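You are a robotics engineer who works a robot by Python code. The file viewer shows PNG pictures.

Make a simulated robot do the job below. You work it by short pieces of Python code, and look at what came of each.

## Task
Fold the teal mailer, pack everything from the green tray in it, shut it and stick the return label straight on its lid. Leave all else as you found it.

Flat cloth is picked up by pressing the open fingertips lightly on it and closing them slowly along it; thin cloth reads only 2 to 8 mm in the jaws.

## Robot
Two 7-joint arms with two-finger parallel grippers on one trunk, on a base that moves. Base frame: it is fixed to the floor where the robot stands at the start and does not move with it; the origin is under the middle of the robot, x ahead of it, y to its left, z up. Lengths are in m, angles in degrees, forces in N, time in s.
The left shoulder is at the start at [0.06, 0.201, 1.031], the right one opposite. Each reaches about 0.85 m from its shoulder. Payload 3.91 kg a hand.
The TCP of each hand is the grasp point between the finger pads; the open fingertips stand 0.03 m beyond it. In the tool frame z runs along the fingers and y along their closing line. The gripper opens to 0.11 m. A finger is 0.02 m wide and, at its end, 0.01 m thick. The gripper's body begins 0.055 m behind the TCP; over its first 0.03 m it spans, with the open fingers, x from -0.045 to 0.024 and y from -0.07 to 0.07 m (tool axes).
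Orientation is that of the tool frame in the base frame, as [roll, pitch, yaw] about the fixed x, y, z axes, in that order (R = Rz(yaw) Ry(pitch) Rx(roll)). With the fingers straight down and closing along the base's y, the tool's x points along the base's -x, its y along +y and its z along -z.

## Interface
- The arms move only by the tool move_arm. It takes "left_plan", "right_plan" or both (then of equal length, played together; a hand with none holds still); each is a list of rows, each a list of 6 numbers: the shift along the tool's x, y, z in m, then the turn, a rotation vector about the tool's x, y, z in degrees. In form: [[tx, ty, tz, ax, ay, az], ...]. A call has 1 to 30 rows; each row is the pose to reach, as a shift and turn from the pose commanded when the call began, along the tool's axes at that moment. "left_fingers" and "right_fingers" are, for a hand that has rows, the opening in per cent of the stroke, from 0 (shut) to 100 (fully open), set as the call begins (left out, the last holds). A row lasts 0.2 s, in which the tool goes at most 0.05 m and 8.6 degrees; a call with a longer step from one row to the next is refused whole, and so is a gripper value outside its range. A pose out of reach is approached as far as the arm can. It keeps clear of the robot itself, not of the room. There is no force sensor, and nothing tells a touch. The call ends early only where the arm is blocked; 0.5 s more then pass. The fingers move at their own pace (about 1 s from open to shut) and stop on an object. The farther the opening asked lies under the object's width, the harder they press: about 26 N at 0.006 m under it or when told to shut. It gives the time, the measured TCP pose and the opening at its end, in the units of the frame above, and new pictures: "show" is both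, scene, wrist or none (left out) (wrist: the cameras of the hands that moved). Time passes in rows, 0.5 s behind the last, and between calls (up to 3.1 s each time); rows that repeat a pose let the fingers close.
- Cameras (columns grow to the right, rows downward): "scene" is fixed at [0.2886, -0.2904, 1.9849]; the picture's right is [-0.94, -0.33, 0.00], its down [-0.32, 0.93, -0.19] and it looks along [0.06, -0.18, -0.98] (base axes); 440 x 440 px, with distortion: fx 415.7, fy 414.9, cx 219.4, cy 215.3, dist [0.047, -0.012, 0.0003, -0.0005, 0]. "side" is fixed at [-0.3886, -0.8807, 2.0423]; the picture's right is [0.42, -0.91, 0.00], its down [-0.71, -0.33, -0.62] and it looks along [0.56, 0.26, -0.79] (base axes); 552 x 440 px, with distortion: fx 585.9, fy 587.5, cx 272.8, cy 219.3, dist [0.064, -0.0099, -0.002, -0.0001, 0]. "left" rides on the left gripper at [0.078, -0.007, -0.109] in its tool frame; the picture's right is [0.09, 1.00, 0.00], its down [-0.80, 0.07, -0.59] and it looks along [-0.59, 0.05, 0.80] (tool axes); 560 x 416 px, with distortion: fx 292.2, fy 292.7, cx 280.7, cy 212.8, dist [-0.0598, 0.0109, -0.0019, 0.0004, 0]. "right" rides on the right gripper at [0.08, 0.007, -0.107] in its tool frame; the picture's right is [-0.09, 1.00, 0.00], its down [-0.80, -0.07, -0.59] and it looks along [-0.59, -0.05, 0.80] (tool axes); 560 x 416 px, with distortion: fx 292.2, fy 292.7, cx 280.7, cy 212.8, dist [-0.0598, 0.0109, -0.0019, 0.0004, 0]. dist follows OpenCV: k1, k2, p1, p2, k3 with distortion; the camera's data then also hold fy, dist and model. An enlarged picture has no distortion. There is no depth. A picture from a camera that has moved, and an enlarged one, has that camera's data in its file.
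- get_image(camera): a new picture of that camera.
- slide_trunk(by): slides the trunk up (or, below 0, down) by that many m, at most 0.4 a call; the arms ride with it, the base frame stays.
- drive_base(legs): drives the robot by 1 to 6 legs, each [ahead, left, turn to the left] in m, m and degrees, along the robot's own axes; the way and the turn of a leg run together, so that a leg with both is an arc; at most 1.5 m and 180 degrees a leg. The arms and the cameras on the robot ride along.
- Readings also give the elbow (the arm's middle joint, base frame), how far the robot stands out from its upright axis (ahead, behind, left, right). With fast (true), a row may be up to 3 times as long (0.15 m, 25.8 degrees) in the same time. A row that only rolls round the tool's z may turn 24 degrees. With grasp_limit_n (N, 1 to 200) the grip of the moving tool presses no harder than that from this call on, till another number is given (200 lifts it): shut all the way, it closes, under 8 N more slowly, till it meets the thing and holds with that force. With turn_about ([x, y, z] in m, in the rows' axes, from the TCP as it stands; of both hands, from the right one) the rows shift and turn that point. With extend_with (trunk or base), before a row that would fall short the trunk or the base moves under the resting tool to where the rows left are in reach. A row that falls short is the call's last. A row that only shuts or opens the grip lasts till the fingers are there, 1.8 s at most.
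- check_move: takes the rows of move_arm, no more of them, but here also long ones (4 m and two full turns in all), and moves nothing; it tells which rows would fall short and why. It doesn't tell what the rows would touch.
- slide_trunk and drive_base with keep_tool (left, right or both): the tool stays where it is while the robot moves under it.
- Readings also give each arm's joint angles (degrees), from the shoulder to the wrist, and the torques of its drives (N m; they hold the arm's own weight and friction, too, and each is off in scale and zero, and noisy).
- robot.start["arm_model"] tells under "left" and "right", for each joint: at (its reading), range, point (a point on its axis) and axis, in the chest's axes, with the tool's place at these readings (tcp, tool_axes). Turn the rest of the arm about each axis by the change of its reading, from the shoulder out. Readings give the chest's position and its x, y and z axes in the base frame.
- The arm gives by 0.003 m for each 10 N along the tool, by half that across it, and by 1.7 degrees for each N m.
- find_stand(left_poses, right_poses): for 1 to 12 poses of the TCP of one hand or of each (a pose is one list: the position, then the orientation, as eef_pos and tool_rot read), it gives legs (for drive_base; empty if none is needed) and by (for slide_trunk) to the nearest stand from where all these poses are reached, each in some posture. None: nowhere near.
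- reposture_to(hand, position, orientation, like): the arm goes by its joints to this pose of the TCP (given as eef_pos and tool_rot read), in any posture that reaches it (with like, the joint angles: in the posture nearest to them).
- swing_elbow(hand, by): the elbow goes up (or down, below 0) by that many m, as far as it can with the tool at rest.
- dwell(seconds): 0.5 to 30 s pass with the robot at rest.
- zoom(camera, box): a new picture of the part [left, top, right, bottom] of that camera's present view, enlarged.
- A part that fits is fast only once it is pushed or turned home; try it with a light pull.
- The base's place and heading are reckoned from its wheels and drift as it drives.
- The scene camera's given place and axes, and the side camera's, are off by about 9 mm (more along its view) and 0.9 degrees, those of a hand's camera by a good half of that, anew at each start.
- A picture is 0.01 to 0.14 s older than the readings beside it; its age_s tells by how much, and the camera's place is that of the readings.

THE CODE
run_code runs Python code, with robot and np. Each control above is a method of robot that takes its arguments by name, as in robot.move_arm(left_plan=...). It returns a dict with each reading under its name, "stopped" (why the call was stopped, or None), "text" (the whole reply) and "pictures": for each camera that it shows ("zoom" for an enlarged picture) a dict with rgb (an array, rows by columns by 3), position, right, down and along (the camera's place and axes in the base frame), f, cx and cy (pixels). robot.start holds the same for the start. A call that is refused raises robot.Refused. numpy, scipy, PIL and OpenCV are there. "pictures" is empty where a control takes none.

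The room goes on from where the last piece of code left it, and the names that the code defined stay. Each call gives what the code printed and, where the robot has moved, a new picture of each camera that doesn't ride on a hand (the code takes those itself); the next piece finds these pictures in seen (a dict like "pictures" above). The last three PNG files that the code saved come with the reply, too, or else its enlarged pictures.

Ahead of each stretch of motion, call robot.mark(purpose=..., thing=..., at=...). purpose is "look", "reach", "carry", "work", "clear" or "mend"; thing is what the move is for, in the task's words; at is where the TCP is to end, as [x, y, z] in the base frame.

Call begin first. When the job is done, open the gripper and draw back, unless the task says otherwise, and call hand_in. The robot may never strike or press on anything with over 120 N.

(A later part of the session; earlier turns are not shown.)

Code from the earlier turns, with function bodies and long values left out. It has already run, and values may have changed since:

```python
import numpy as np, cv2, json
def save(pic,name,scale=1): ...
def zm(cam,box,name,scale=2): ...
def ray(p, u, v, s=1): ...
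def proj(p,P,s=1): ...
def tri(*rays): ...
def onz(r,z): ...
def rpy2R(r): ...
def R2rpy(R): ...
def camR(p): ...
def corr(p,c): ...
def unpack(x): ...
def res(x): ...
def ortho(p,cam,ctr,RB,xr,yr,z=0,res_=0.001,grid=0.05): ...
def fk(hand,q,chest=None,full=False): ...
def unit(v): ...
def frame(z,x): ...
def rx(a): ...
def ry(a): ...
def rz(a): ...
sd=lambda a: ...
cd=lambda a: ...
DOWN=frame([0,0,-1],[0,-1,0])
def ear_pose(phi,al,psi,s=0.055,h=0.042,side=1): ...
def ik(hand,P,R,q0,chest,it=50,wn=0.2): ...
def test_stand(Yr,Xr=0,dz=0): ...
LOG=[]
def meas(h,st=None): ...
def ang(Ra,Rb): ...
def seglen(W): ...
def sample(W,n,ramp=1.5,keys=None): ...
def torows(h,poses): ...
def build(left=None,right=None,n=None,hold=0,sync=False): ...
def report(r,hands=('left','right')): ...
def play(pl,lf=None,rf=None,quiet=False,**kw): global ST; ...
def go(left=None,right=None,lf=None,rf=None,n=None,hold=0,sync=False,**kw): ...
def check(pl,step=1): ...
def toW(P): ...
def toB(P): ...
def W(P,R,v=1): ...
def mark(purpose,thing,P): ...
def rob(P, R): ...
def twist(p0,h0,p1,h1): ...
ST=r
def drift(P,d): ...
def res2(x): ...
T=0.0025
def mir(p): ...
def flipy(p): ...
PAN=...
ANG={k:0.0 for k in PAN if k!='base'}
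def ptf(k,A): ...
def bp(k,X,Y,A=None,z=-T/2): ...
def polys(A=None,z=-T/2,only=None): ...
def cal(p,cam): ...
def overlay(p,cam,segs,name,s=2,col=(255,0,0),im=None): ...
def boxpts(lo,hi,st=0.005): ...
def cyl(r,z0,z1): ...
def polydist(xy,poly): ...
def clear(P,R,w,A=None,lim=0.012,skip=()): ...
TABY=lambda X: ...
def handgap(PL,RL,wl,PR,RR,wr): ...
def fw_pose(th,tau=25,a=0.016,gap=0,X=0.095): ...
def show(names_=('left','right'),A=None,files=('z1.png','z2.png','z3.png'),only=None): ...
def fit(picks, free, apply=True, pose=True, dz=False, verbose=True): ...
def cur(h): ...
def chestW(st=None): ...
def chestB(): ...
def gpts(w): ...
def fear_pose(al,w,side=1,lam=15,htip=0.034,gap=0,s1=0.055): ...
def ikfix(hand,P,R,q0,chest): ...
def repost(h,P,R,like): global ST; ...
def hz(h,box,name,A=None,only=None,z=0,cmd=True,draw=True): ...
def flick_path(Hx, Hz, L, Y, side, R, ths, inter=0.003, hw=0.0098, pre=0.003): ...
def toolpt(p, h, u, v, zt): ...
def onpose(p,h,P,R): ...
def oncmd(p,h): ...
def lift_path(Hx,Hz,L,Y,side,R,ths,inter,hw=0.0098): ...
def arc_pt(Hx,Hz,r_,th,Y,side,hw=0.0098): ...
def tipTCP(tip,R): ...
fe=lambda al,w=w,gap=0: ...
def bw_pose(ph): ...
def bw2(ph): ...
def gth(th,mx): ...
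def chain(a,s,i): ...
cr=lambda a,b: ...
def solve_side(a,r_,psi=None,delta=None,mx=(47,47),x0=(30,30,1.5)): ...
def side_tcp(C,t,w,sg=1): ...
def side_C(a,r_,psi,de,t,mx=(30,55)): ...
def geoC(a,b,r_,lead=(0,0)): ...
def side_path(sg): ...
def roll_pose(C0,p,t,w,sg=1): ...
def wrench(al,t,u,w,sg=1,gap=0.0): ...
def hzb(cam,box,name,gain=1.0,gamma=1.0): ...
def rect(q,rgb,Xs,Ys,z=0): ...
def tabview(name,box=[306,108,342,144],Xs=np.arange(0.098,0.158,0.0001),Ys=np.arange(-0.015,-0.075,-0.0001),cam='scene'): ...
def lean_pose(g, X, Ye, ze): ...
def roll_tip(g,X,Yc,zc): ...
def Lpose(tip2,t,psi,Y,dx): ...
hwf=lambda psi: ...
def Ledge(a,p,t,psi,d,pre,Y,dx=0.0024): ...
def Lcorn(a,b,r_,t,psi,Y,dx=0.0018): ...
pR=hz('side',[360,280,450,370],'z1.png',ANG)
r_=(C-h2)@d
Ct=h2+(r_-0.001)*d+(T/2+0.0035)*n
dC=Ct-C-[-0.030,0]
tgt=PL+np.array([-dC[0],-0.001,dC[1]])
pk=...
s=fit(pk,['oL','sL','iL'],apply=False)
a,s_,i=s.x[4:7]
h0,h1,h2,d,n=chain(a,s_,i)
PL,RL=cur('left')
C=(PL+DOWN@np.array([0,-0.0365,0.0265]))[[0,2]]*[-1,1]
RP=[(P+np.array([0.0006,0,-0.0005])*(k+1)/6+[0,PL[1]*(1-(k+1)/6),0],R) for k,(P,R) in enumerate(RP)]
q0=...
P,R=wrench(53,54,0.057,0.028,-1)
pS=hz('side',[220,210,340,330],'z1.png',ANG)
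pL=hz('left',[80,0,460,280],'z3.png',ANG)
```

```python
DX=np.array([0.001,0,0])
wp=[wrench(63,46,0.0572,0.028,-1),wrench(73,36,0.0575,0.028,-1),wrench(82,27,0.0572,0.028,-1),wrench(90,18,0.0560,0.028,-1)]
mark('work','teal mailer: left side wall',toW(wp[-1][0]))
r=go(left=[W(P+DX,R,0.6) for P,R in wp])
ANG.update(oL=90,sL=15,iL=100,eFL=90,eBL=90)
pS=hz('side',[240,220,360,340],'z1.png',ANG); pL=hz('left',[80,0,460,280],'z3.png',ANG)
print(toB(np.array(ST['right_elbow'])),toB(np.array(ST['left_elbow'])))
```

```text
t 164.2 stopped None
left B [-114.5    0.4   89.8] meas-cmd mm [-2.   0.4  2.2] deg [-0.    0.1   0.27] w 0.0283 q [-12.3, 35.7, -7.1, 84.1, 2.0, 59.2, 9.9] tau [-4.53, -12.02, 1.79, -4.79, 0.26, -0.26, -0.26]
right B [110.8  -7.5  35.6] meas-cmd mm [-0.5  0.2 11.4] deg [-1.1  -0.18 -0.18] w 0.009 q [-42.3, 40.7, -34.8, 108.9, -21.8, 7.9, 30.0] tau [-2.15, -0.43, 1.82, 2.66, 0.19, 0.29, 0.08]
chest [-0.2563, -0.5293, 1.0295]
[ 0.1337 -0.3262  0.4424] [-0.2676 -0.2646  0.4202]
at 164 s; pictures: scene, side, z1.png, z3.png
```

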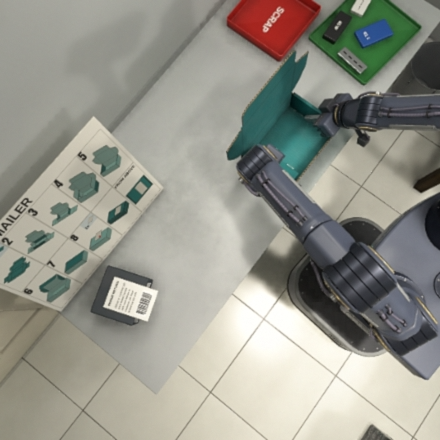

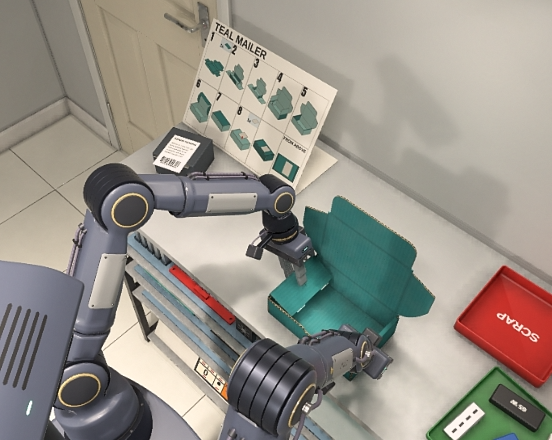

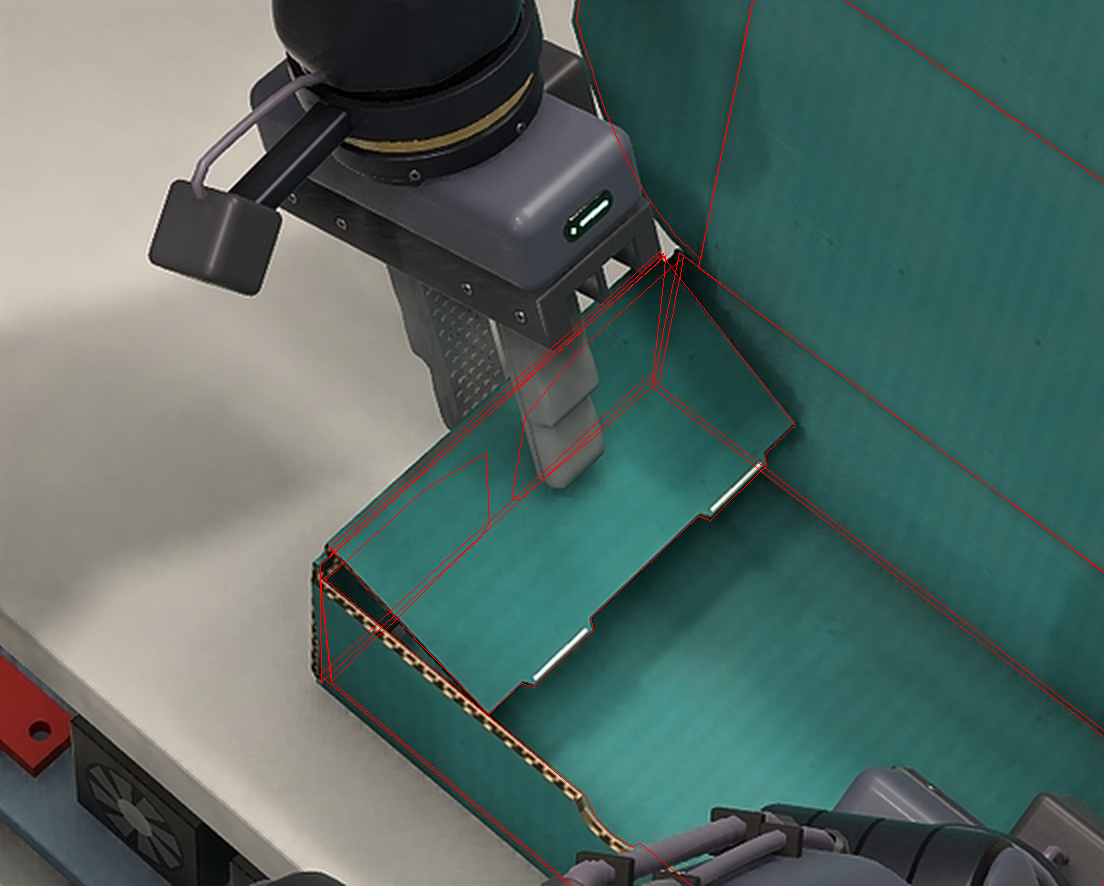

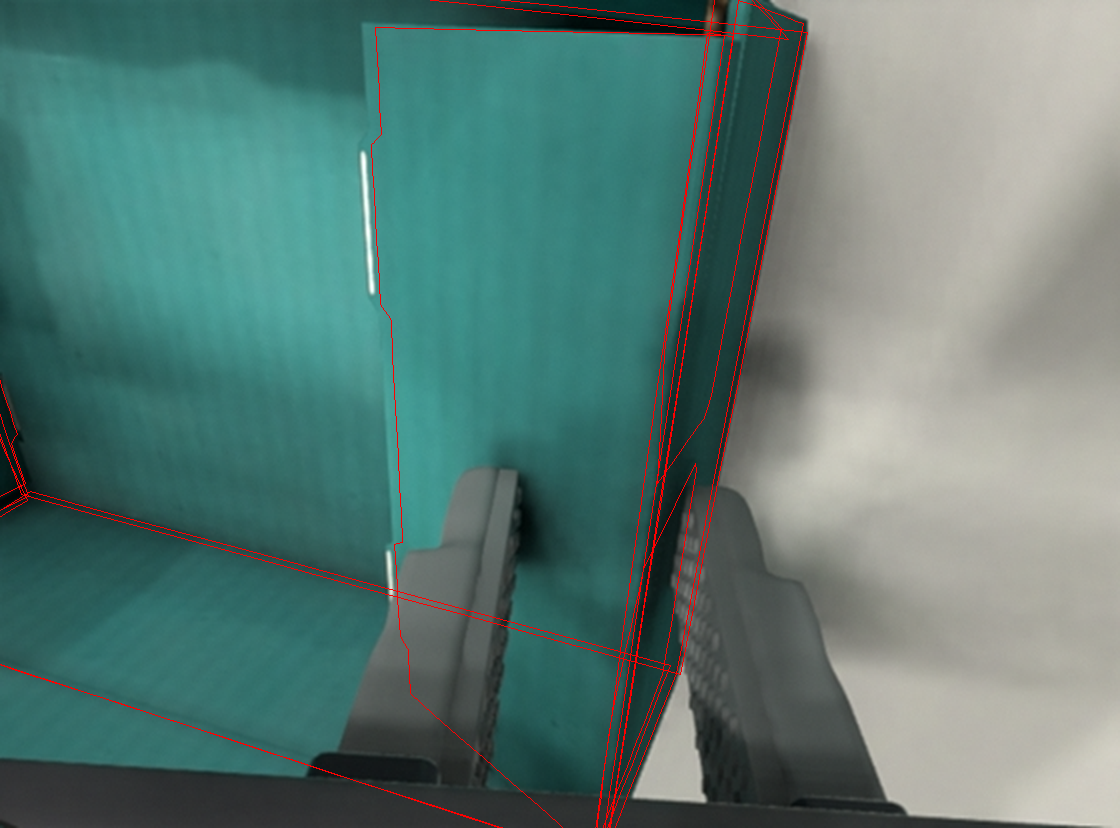

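```python
def wl(t,g,u,w,Yt,gap=0.0006):
    R=rx(g)@ry(-t)@DOWN; K=np.array([-(0.1163+T/2+gap),Yt,-T/2+u]); return K-R@np.array([0,w/2,0.03])+DX*0.7,R
wp=[wl(9,3,0.0485,0.028,0.002),wl(0,8,0.040,0.028,0.004),wl(0,24,0.0175,0.028,0.014)]
pl=build(left=[W(*wp[0],0.6),W(*wp[1],0.6),W(*wp[2],0.35)])
full=build(left=[W(*wp[0]),W(*wp[1]),W(*wp[2]),W(*lean_pose(36,-0.1122,-0.048,0.05))]); r=check(full)
mark('work','teal mailer: left inner wall',toW(wp[-1][0]))
r=play(pl)
P,R=wl(0,24,0.0185,0.019,0.014); r=play(build(left=[W(P,R)],n=2),lf=100*0.019/0.11)
ANG.update(oL=90,sL=67,iL=103)
pS=hz('side',[240,220,360,340],'z1.png',ANG); pL=hz('left',[130,0,450,240],'z3.png',draw=False)
Pm,Rm=meas('left'); print('edge',toB(Pm+Rm@np.array([0.024,0,-0.055])),'tip corner',toB(Pm+Rm@np.array([0.01,0,0.03])))
```

```text
every row is in reach
t 166.9 stopped None
left B [-103.6    0.8   48.2] meas-cmd mm [-0.1 -1.   4.6] deg [-0.2   0.27  0.3 ] w 0.0291 q [-36.7, 37.9, -26.4, 102.0, -24.7, 27.8, 38.6] tau [-3.21, -9.24, 1.17, -4.44, 0.02, -0.6, -0.29]
right B [111.3  -8.3  34.5] meas-cmd mm [ 0.  -0.5 10.3] deg [-1.3  -0.18 -0.38] w 0.0091 q [-42.1, 40.7, -34.6, 108.7, -21.8, 8.2, 30.0] tau [-2.55, -0.86, 2.08, 2.66, 0.19, 0.31, 0.03]
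chest [-0.2571, -0.5285, 1.03]
t 167.9 stopped None
left B [-107.9    0.3   45.4] meas-cmd mm [ 0.  -1.5  0.8] deg [ 0.2  -0.09  0.13] w 0.0205 q [-36.0, 37.5, -26.4, 102.8, -24.8, 26.5, 38.1] tau [-2.57, -11.72, -0.27, -4.69, -0.35, -0.33, -0.3]
right B [111.3  -8.3  34.5] meas-cmd mm [ 0.  -0.5 10.3] deg [-1.2  -0.1  -0.33] w 0.0091 q [-42.2, 40.6, -34.6, 108.8, -21.8, 8.1, 29.9] tau [-2.35, -0.83, 1.29, 2.74, 0.21, 0.23, 0.1]
chest [-0.257, -0.5288, 1.0301]
edge [-0.1079 -0.0441  0.0857] tip corner [-0.1079  0.0035  0.0139]
at 168 s; pictures: scene, side, z1.png, z3.png
```

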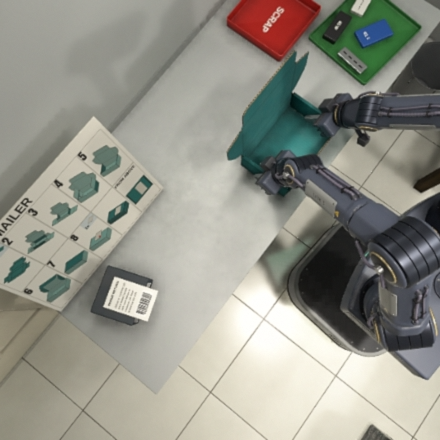

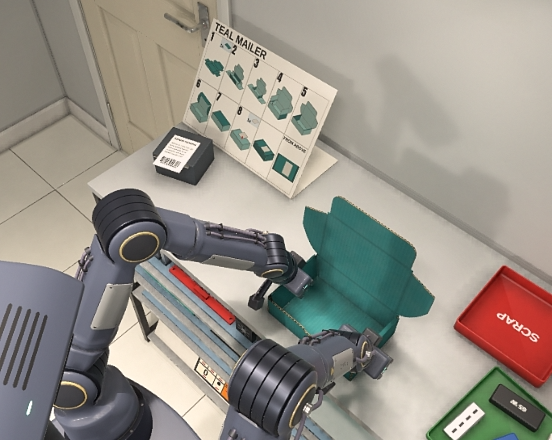

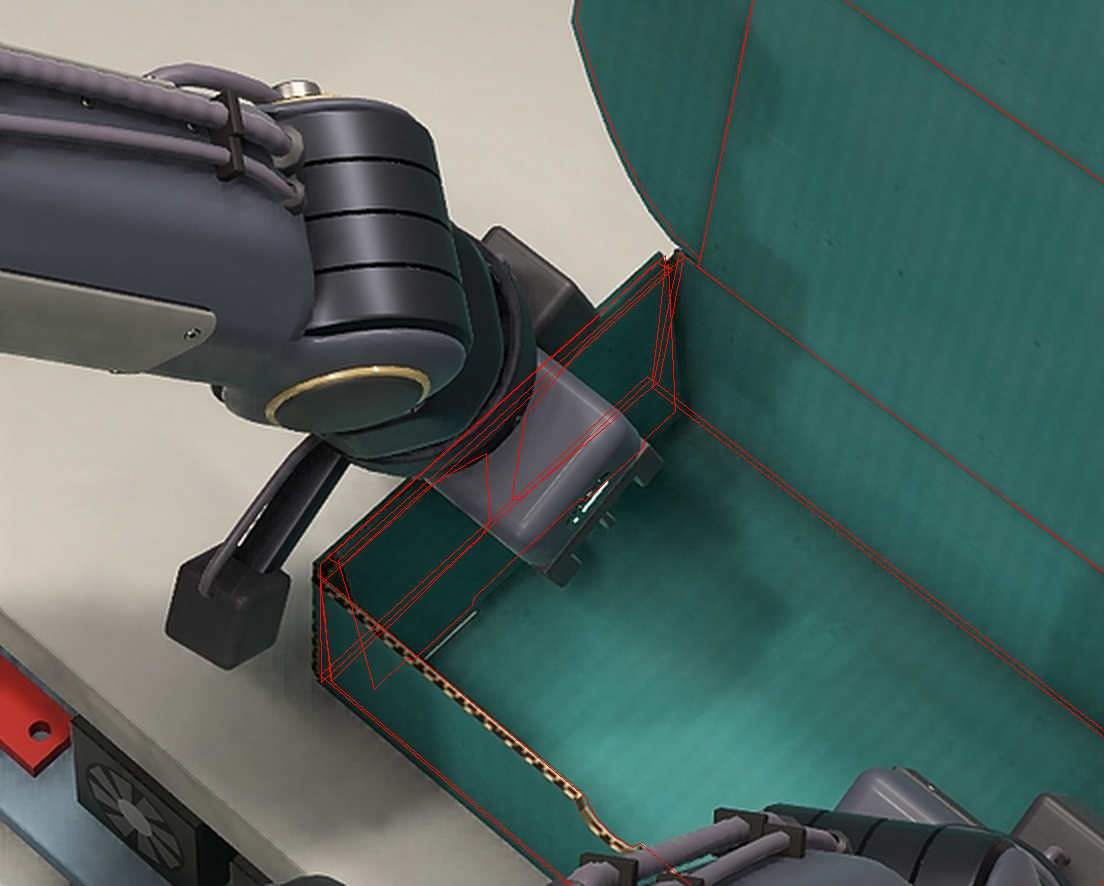

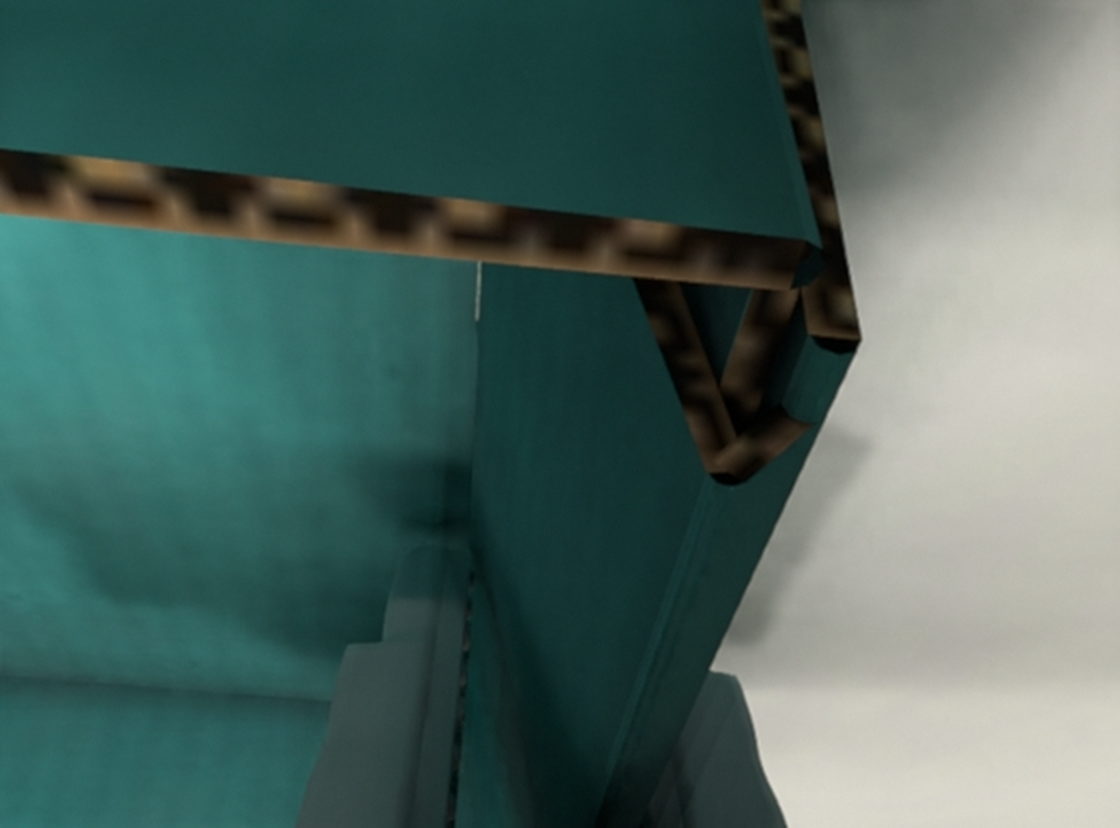

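```python
import inspect
print(ANG)
print(cur('left'),cur('right'))
print(ST.keys())
```

```text
{'fw': np.float64(85.87330888339947), 'bw': np.float64(84.81179746238051), 'lid': 0, 'tuck': 0.0, 'dR': 0.0, 'dL': 0.0, 'eBR': 90, 'eBL': 90, 'eFR': 90, 'eFL': 90, 'oR': 90, 'sR': 85, 'iR': 95, 'oL': 90, 'sL': 67, 'iL': 103}
(array([-0.1079,  0.0018,  0.0447]), array([[ 0.    , -1.    , -0.    ],
       [-0.9135,  0.    ,  0.4067],
       [-0.4067, -0.    , -0.9135]])) (array([ 0.1113, -0.0077,  0.0242]), array([[ 0.0107, -0.9999, -0.0075],
       [-0.8191, -0.013 ,  0.5735],
       [-0.5736,  0.    , -0.8192]]))
dict_keys(['stopped', 'text', 'time_s', 'left_eef_pos', 'left_tool_rot', 'left_grip_width', 'left_joint angles', 'left_joint torques', 'left_elbow', 'right_eef_pos', 'right_tool_rot', 'right_grip_width', 'right_joint angles', 'right_joint torques', 'right_elbow', "left joints allow a turn about the tool's z of", 'trunk travel left (down, up)', 'robot x, y, heading', 'stands out', 'chest position', 'chest axes', 'pictures'])
at 168 s; pictures: none, as the robot has not moved
```

```python
print(PAN)
p=hzb('side',[220,170,480,410],'a.png')
p=hzb('left',[0,0,560,416],'b.png')
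p=hzb('scene',[200,0,440,240],'c.png')
```

```text
{'base': (None, None, None, [(-116.3, -74.3), (116.3, -74.3), (116.3, 74.3), (-116.3, 74.3)]), 'fw': ('base', (0, -74.3), (-1, 0, 0), [(-113, -74.3), (-113, -142.2), (-10, -142.2), (-7, -135), (0, -132), (7, -135), (10, -142.2), (113, -142.2), (113, -74.3)]), 'bw': ('base', (0, 74.3), (1, 0, 0), [(-113, 74.3), (113, 74.3), (113, 142.5), (-113, 142.5)]), 'lid': ('bw', (0, 142.5), (1, 0, 0), [(-105, 142.5), (105, 142.5), (105, 287.7), (-105, 287.7)]), 'tuck': ('lid', (0, 287.7), (1, 0, 0), [(-100, 287.7), (100, 287.7), (100, 332), (95, 344), (82, 350), (-82, 350), (-95, 344), (-100, 332)]), 'dR': ('lid', (105, 0), (0, -1, 0), [(105, 146), (114, 148), (123, 152.5), (132, 159), (141, 169), (150, 181), (164, 207), (164, 260), (105, 281.5)]), 'dL': ('lid', (-105, 0), (0, 1, 0), [(-105, 146), (-114, 148), (-123, 152.5), (-132, 159), (-141, 169), (-150, 181), (-164, 207), (-164, 260), (-105, 281.5)]), 'eBR': ('bw', (113, 0), (0, -1, 0), [(113, 77.5), (179, 77.5), (183, 81.5), (183, 124.5), (158, 137), (113, 140)]), 'eBL': ('bw', (-113, 0), (0, 1, 0), [(-113, 77.5), (-179, 77.5), (-183, 81.5), (-183, 124.5), (-158, 137), (-113, 140)]), 'eFR': ('fw', (113, 0), (0, -1, 0), [(113, -77.5), (179, -77.5), (183, -81.5), (183, -124.5), (158, -137), (113, -140)]), 'eFL': ('fw', (-113, 0), (0, 1, 0), [(-113, -77.5), (-179, -77.5), (-183, -81.5), (-183, -124.5), (-158, -137), (-113, -140)]), 'oR': ('base', (116.3, 0), (0, -1, 0), [(116.3, -75.5), (184.5, -75.5), (184.5, 75.5), (116.3, 75.5)]), 'sR': ('oR', (184.5, 0), (0, -1, 0), [(184.5, -72), (191.3, -72), (191.3, 72), (184.5, 72)]), 'iR': ('sR', (191.3, 0), (0, -1, 0), [(191.3, -72), (257.4, -68.3), (257.4, -54), (260.5, -52), (260.5, -26), (257.4, -24), (257.4, 24), (260.5, 26), (260.5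, 52), (257.4, 54), (257.4, 68.3), (191.3, 72)]), 'oL': ('base', (-116.3, 0), (0, 1, 0), [(-116.3, -75.5), (-184.5, -75.5), (-184.5, 75.5), (-116.3, 75.5)]), 'sL': ('oL', (-184.5, 0), (0, 1, 0), [(-184.5, -72), (-191.3, -72), (-191.3, 72), (-184.5, 72)]), 'iL': ('sL', (-191.3, 0), (0, 1, 0), [(-191.3, -72), (-257.4, -68.3), (-257.4, -54), (-260.5, -52), (-260.5, -26), (-257.4, -24), (-257.4, 24), (-260.5, 26), (-260.5, 52), (-257.4, 54), (-257.4, 68.3), (-191.3, 72)])}
at 170 s; pictures: a.png, b.png, c.png
```

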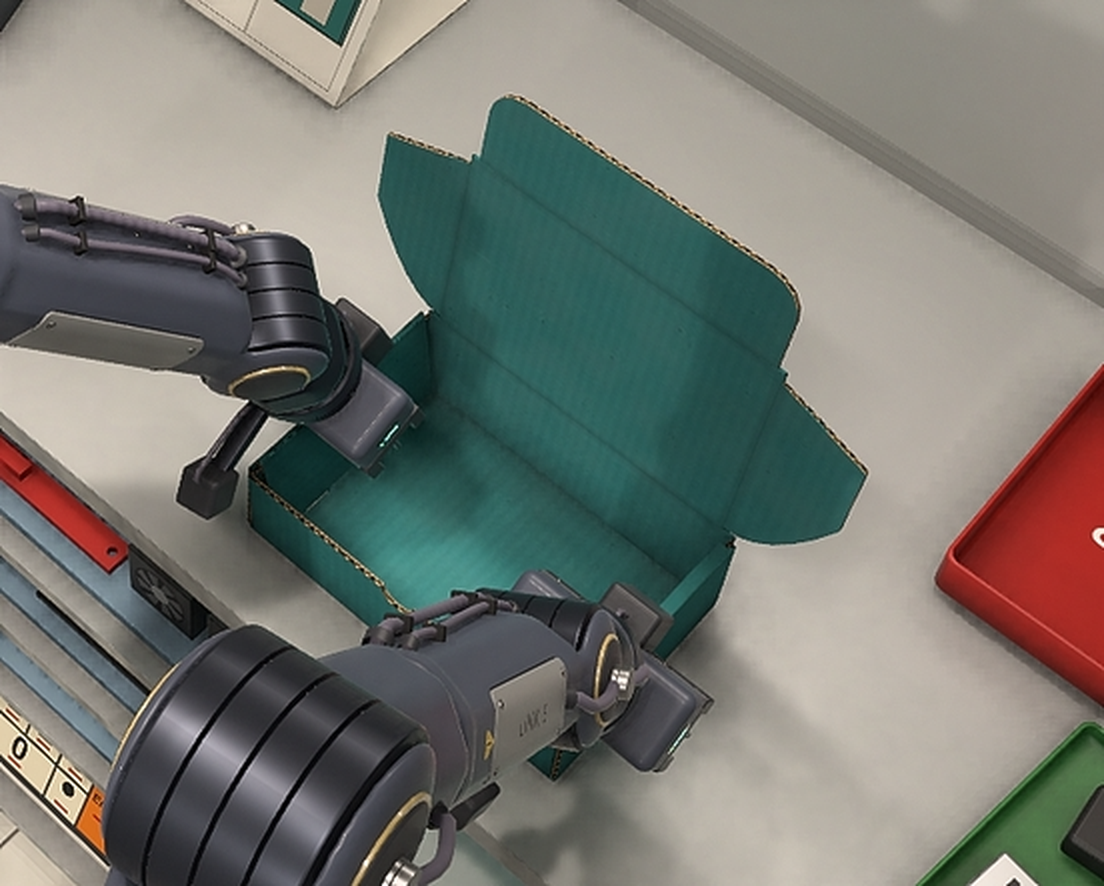

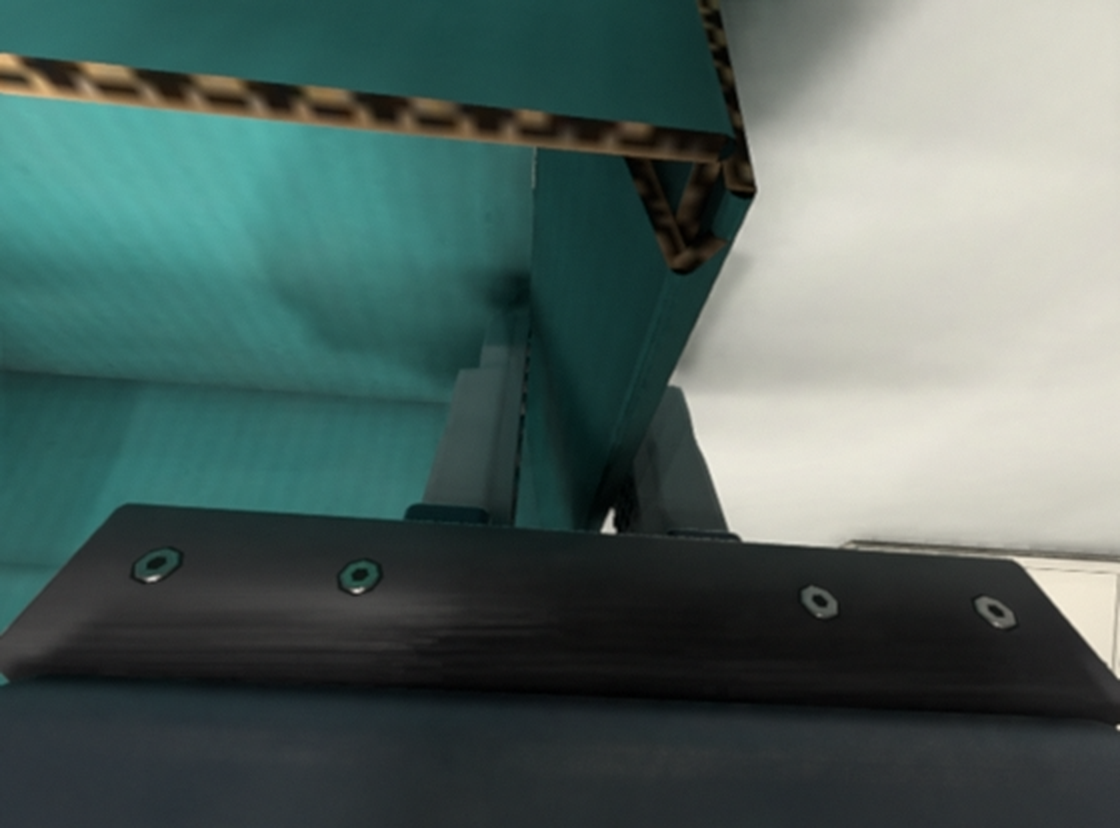

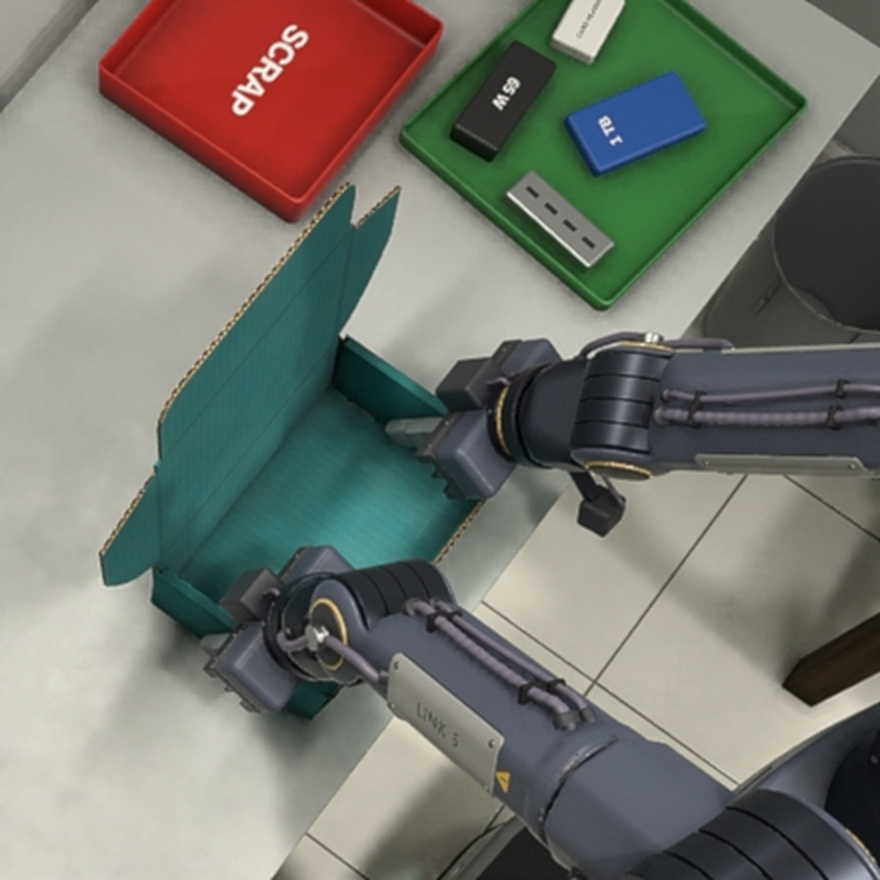

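```python
P,R=cur('left')
P1=P.copy(); P1[0]=-0.1115
mark('work','left inner wall of the teal mailer',toW(P1))
r=go(left=[W(P1,R)],n=3,hold=3,lf=0,grasp_limit_n=11)
p=hzb('left',[230,20,430,220],'a.png',gain=1.3,gamma=0.7)
p=hzb('side',[240,220,360,340],'b.png',gain=1.3,gamma=0.7)
```

```text
t 171.6 stopped None
left B [-112.5    1.6   45.1] meas-cmd mm [-1.  -0.2  0.5] deg [-0.2  -0.27  0.05] w 0.0122 q [-35.3, 37.3, -26.2, 102.9, -24.7, 26.4, 37.3] tau [-4.42, -12.94, 0.21, -5.66, -0.17, -0.5, -0.25]
right B [111.   -8.3  34.4] meas-cmd mm [-0.3 -0.5 10.2] deg [-1.3  -0.1  -0.13] w 0.009 q [-42.0, 40.5, -34.4, 108.8, -21.9, 8.2, 29.9] tau [-2.27, -1.06, 1.86, 2.4, 0.19, 0.34, 0.03]
chest [-0.2567, -0.5286, 1.0301]
at 172 s; pictures: scene, side, a.png, b.png
```

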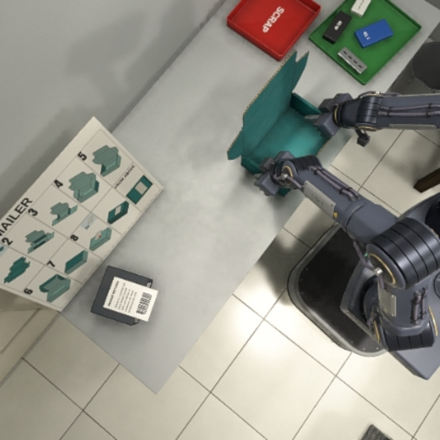

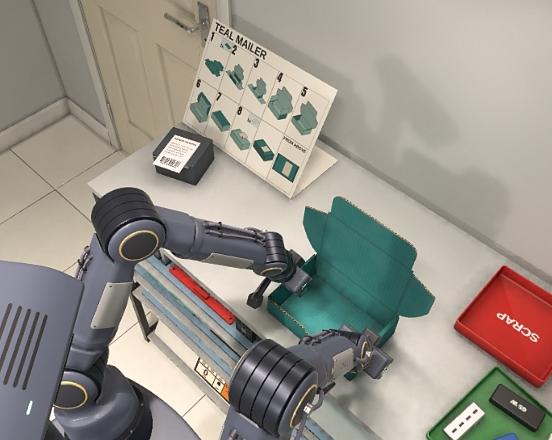

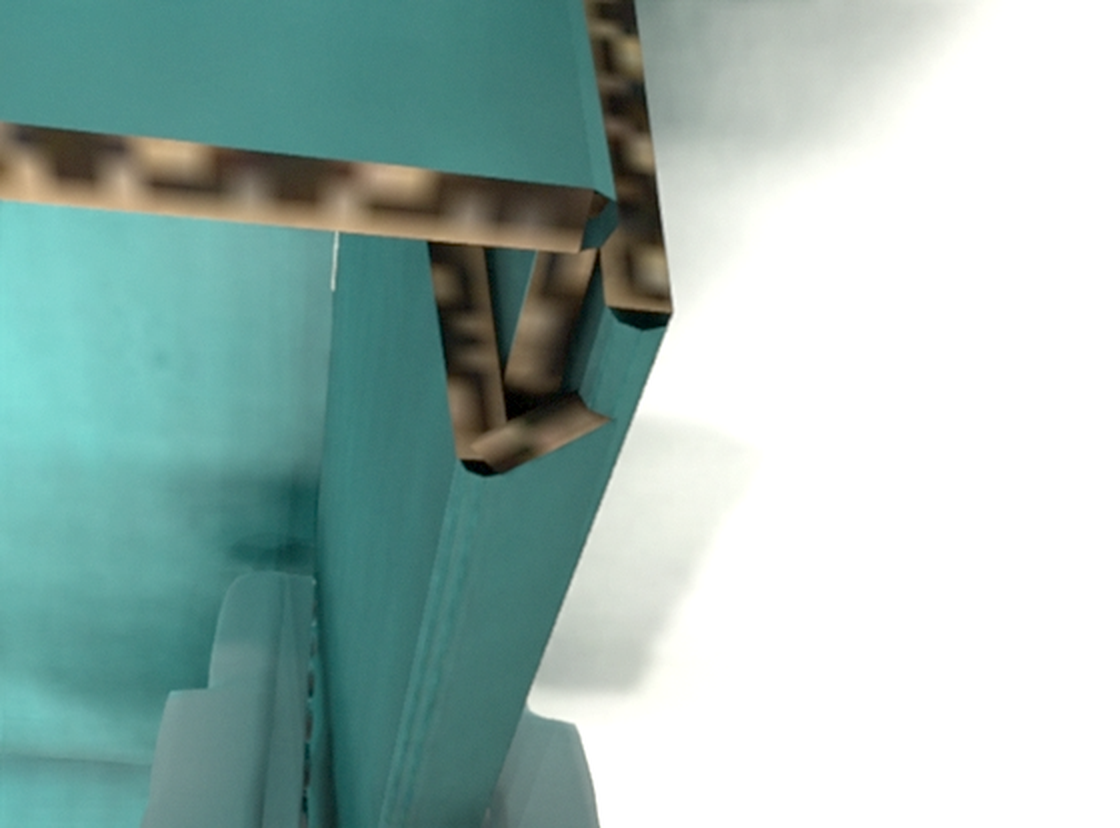

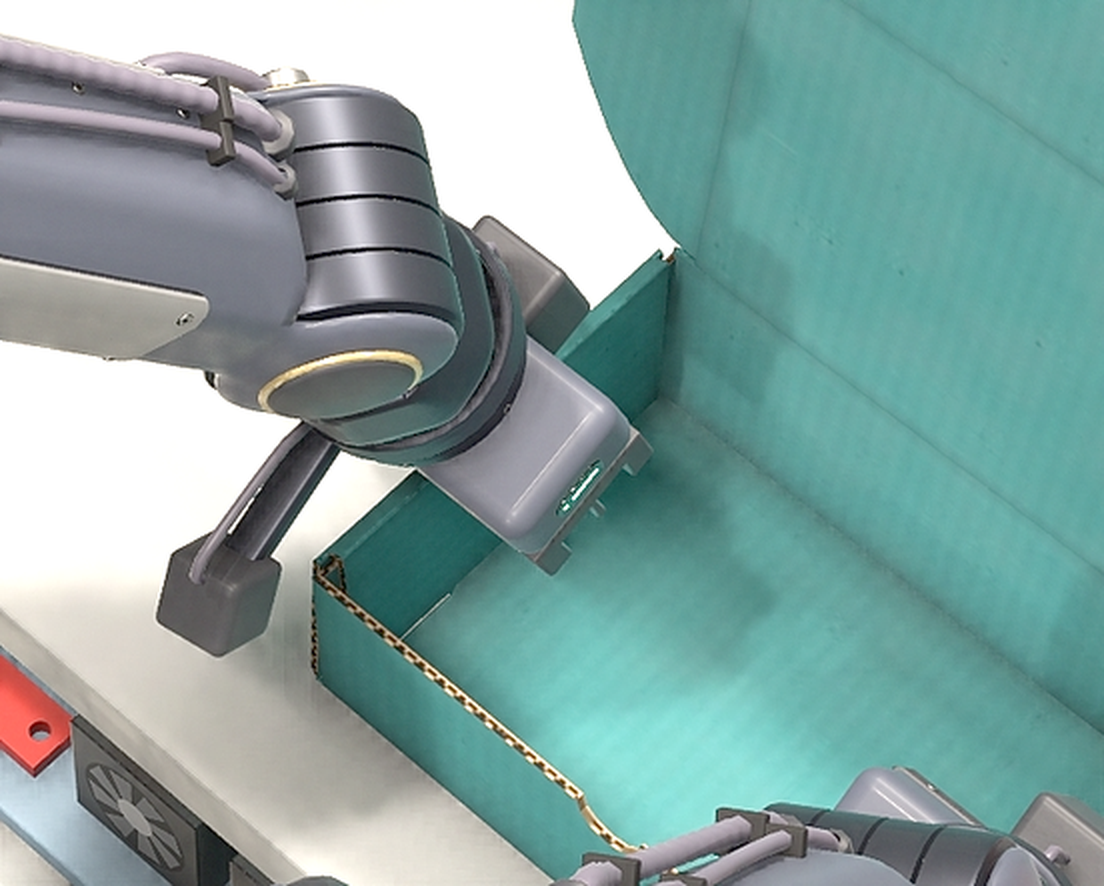

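```python
r=robot.get_image(camera='left'); print({k:v for k,v in r.items() if 'grip' in k})
Pa,Ra=lean_pose(33,-0.1118,-0.047,0.070)
Pb,Rb=lean_pose(35,-0.1118,-0.048,0.056)
mark('work','left inner wall of the teal mailer',toW(Pb))
r=go(left=[W(Pa,Ra),W(Pb,Rb)],n=7,hold=1)
Pm,Rm=meas('left'); print('edge',toB(Pm+Rm@np.array([0.024,0,-0.055])))
p=hzb('left',[200,0,460,260],'a.png',gain=1.3,gamma=0.7)
p=hzb('side',[240,220,360,340],'b.png',gain=1.3,gamma=0.7)
```

```text
{}
t 174.6 stopped None
left B [-113.6    3.1   36.7] meas-cmd mm [-1.8 -0.2 12. ] deg [-1.3   0.16  0.29] w 0.0094 q [-46.5, 41.7, -39.9, 109.9, -30.3, 10.2, 47.9] tau [-2.63, 0.51, 3.97, 2.24, 0.36, -0.17, -0.3]
right B [111.2  -8.3  34.4] meas-cmd mm [-0.1 -0.6 10.2] deg [-1.5  -0.26 -0.44] w 0.009 q [-41.7, 40.8, -34.2, 108.4, -21.8, 8.6, 29.9] tau [-2.47, -1.28, 2.54, 2.67, 0.15, 0.41, -0.06]
chest [-0.2563, -0.5282, 1.0321]
edge [-0.1133 -0.0474  0.0692]
at 175 s; pictures: scene, side, a.png, b.png
```

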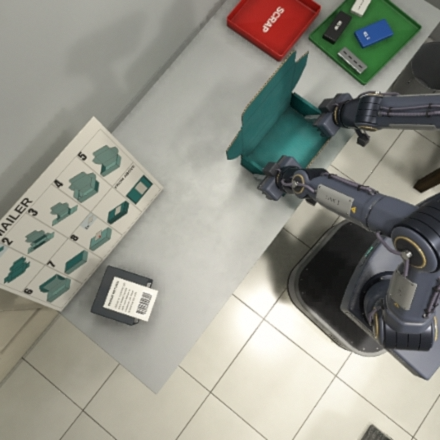

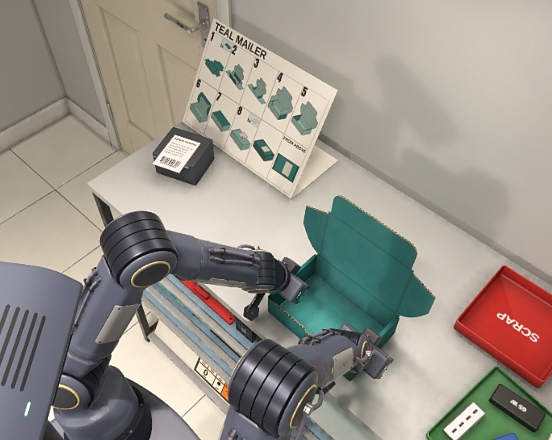

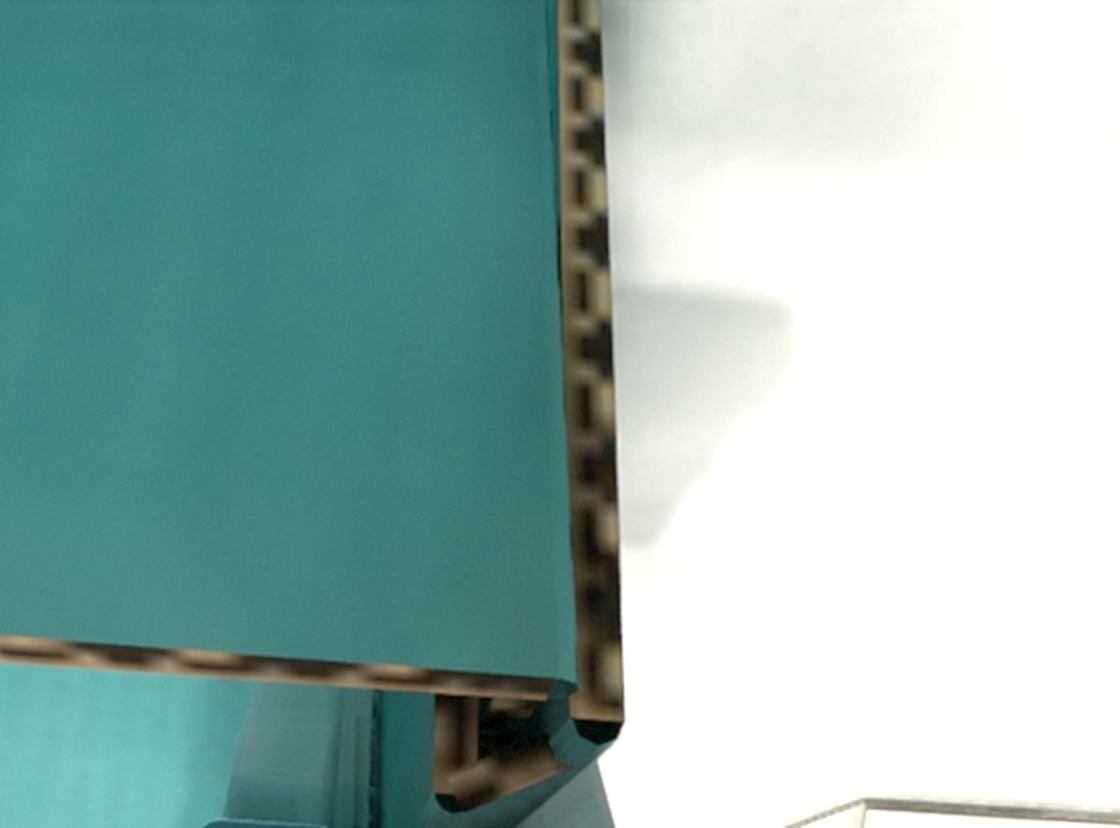

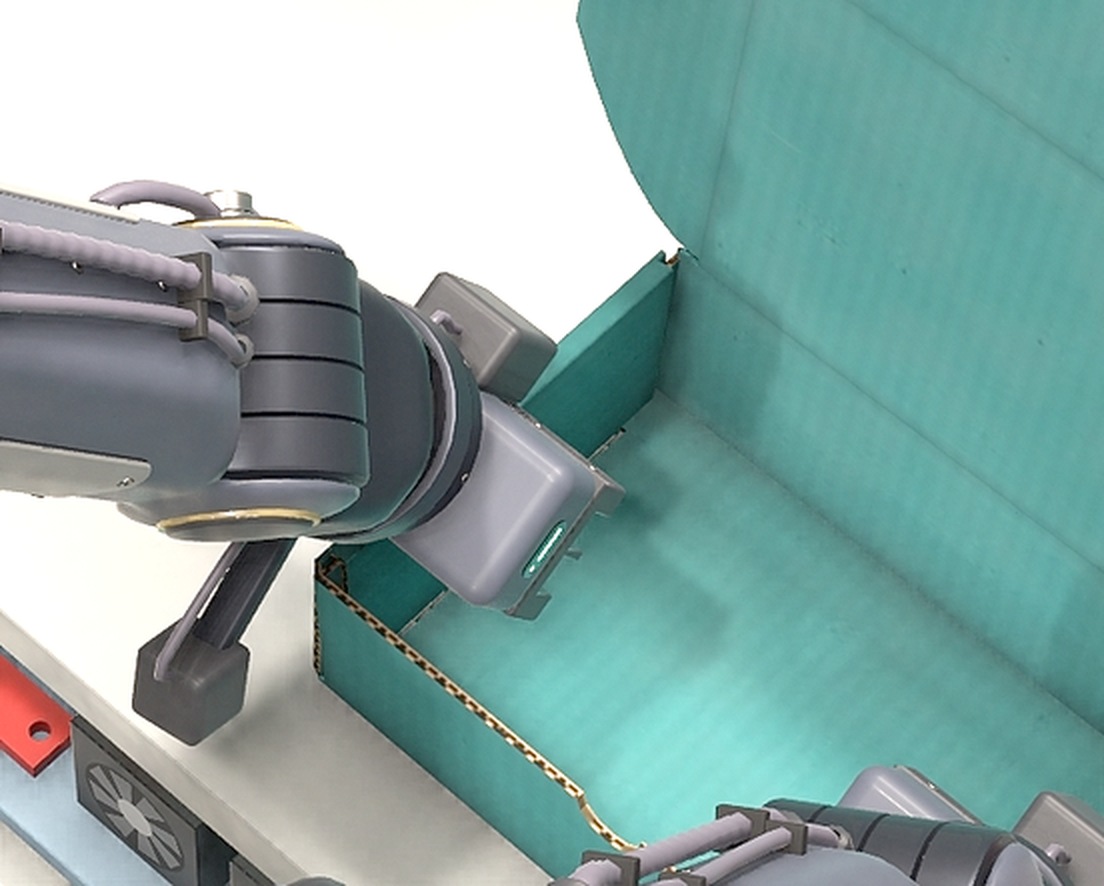

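```python
print(ST['text'])
for t,c,s in LOG[-14:]:
    print(round(t,1), [l for l in s['text'].split('\n') if 'click' in l.lower() or 'hear' in l.lower()])
p=hz('left',[270,180,390,300],'a.png',only=['oL','sL','iL','fw','eFL'],z=-T/2)
p=hzb('side',[255,250,325,320],'b.png',gain=1.3,gamma=0.7)
```

```text
time_s: 174.6
left_eef_pos: [0.2808, -0.6241, 0.9177]
left_tool_rot: [179.8, 33.7, 161.6]
left_grip_width: 0.0094
left_joint angles: [-46.5, 41.7, -39.9, 109.9, -30.3, 10.2, 47.9]
left_joint torques: [-2.63, 0.51, 3.97, 2.24, 0.36, -0.17, -0.3]
left_elbow: [-0.0041, -0.4899, 1.3235]
right_eef_pos: [0.1984, -0.8336, 0.9154]
right_tool_rot: [-179.7, 33.5, 161.9]
right_grip_width: 0.009
right_joint angles: [-41.7, 40.8, -34.2, 108.4, -21.8, 8.6, 29.9]
right_joint torques: [-2.47, -1.28, 2.54, 2.67, 0.15, 0.41, -0.06]
right_elbow: [-0.1088, -0.7559, 1.3225]
left joints allow a turn about the tool's z of: [260.0, -220.0]
trunk travel left (down, up): [-0.475, 0.115]
robot x, y, heading: [-0.257, -0.525, -23.1]
stands out: [0.563, 0.287, 0.299, 0.299]
chest position: [-0.2563, -0.5282, 1.0321]
chest axes: [[0.9207, -0.3903, 0.001], [0.3903, 0.9207, -0.0002], [-0.0008, 0.0006, 1.0]]
145.8 []
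148.5 []
150.4 []
152.7 []
154.5 []
157.8 []
158.8 []
161.2 []
162.0 []
164.2 []
166.9 []
167.9 []
171.6 []
174.6 []
at 176 s; pictures: a.png, b.png
```

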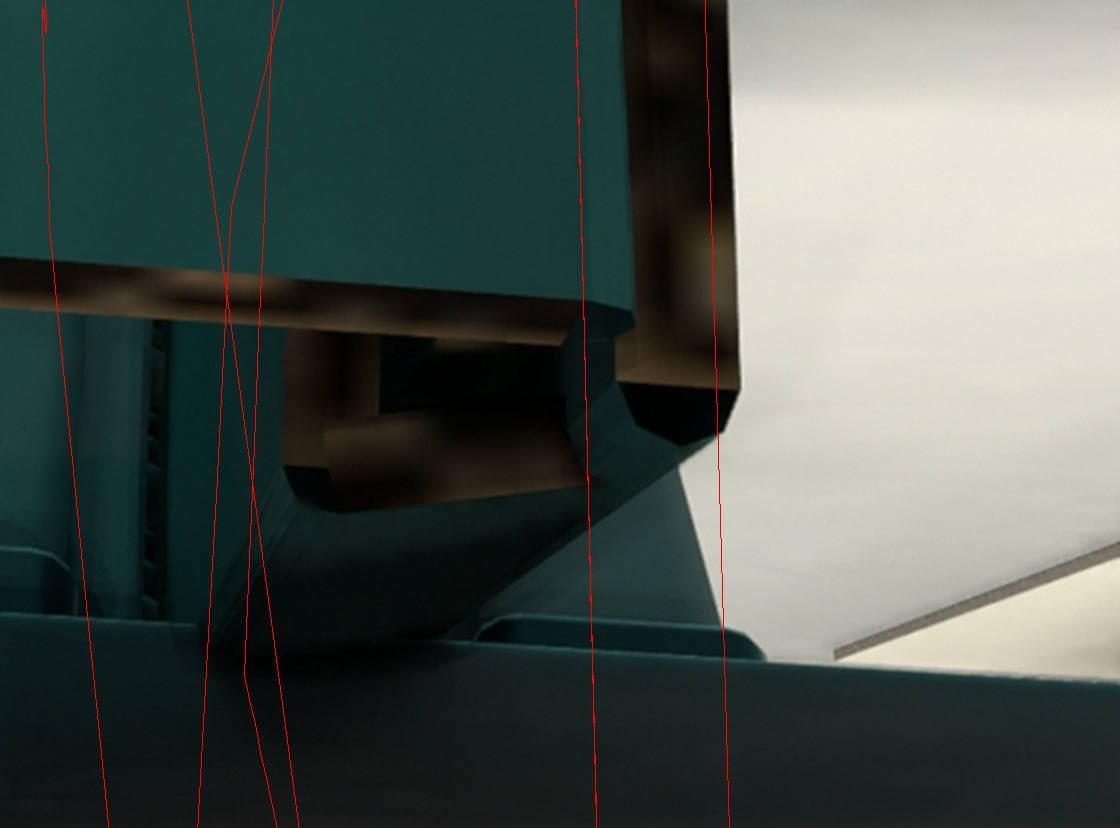

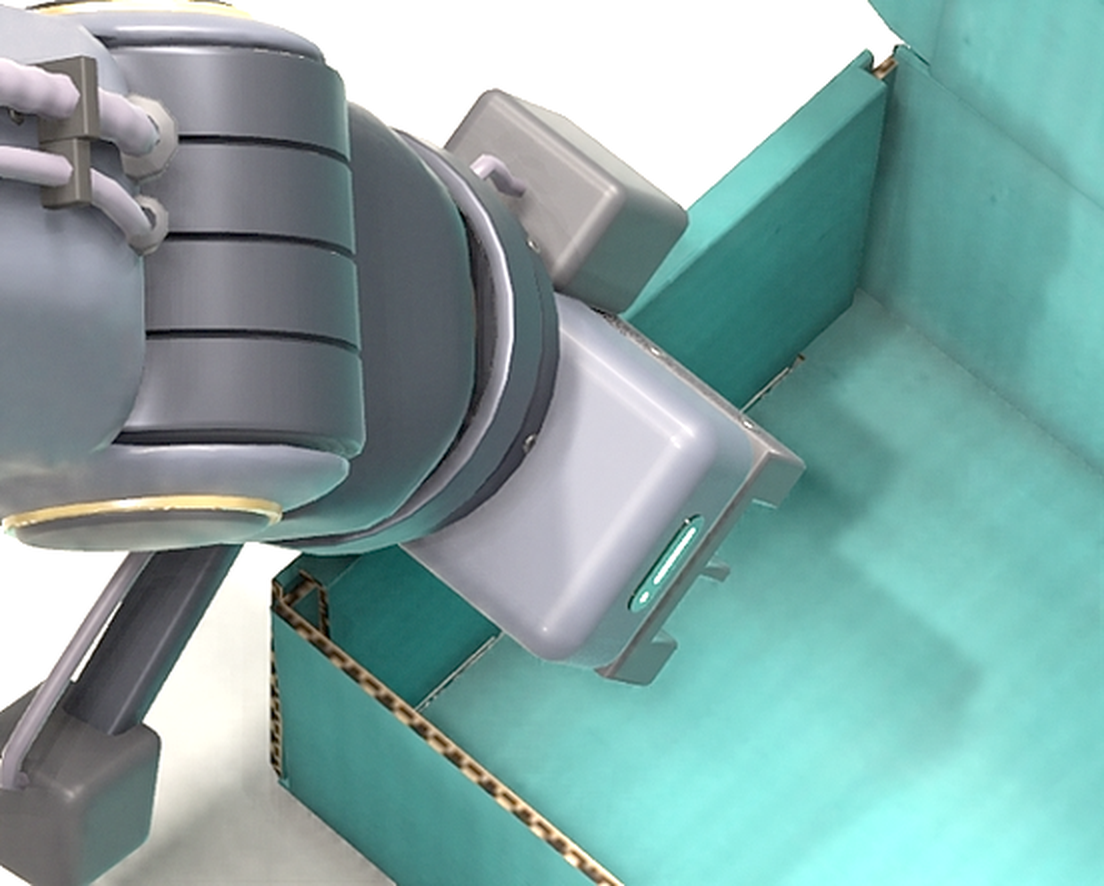

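```python
Pb,Rb=lean_pose(36.3,-0.1118,-0.048,0.049)
mark('work','left inner wall of the teal mailer',toW(Pb))
r=go(left=[W(Pb,Rb)],n=3,hold=0)
Pm,Rm=meas('left'); print('edge',toB(Pm+Rm@np.array([0.024,0,-0.055])))
p=hzb('left',[270,180,390,300],'a.png',gain=1.3,gamma=0.7)
p=hzb('side',[255,250,325,320],'b.png',gain=1.3,gamma=0.7)
```

```text
t 176.4 stopped None
left B [-113.7    2.5   36.5] meas-cmd mm [-1.9 -1.4 17.6] deg [-2.1   0.07  0.43] w 0.0096 q [-46.9, 42.3, -40.6, 110.2, -30.4, 9.1, 48.6] tau [-1.17, 2.09, 5.15, 3.3, 0.15, -0.1, -0.35]
right B [111.4  -8.4  34.4] meas-cmd mm [ 0.1 -0.6 10.2] deg [-1.5  -0.26 -0.44] w 0.009 q [-41.6, 40.8, -34.1, 108.3, -21.8, 8.7, 29.9] tau [-2.86, -1.51, 2.14, 3.05, 0.17, 0.41, -0.04]
chest [-0.2568, -0.5281, 1.0319]
edge [-0.1133 -0.0483  0.0685]
at 176 s; pictures: scene, side, a.png, b.png
```

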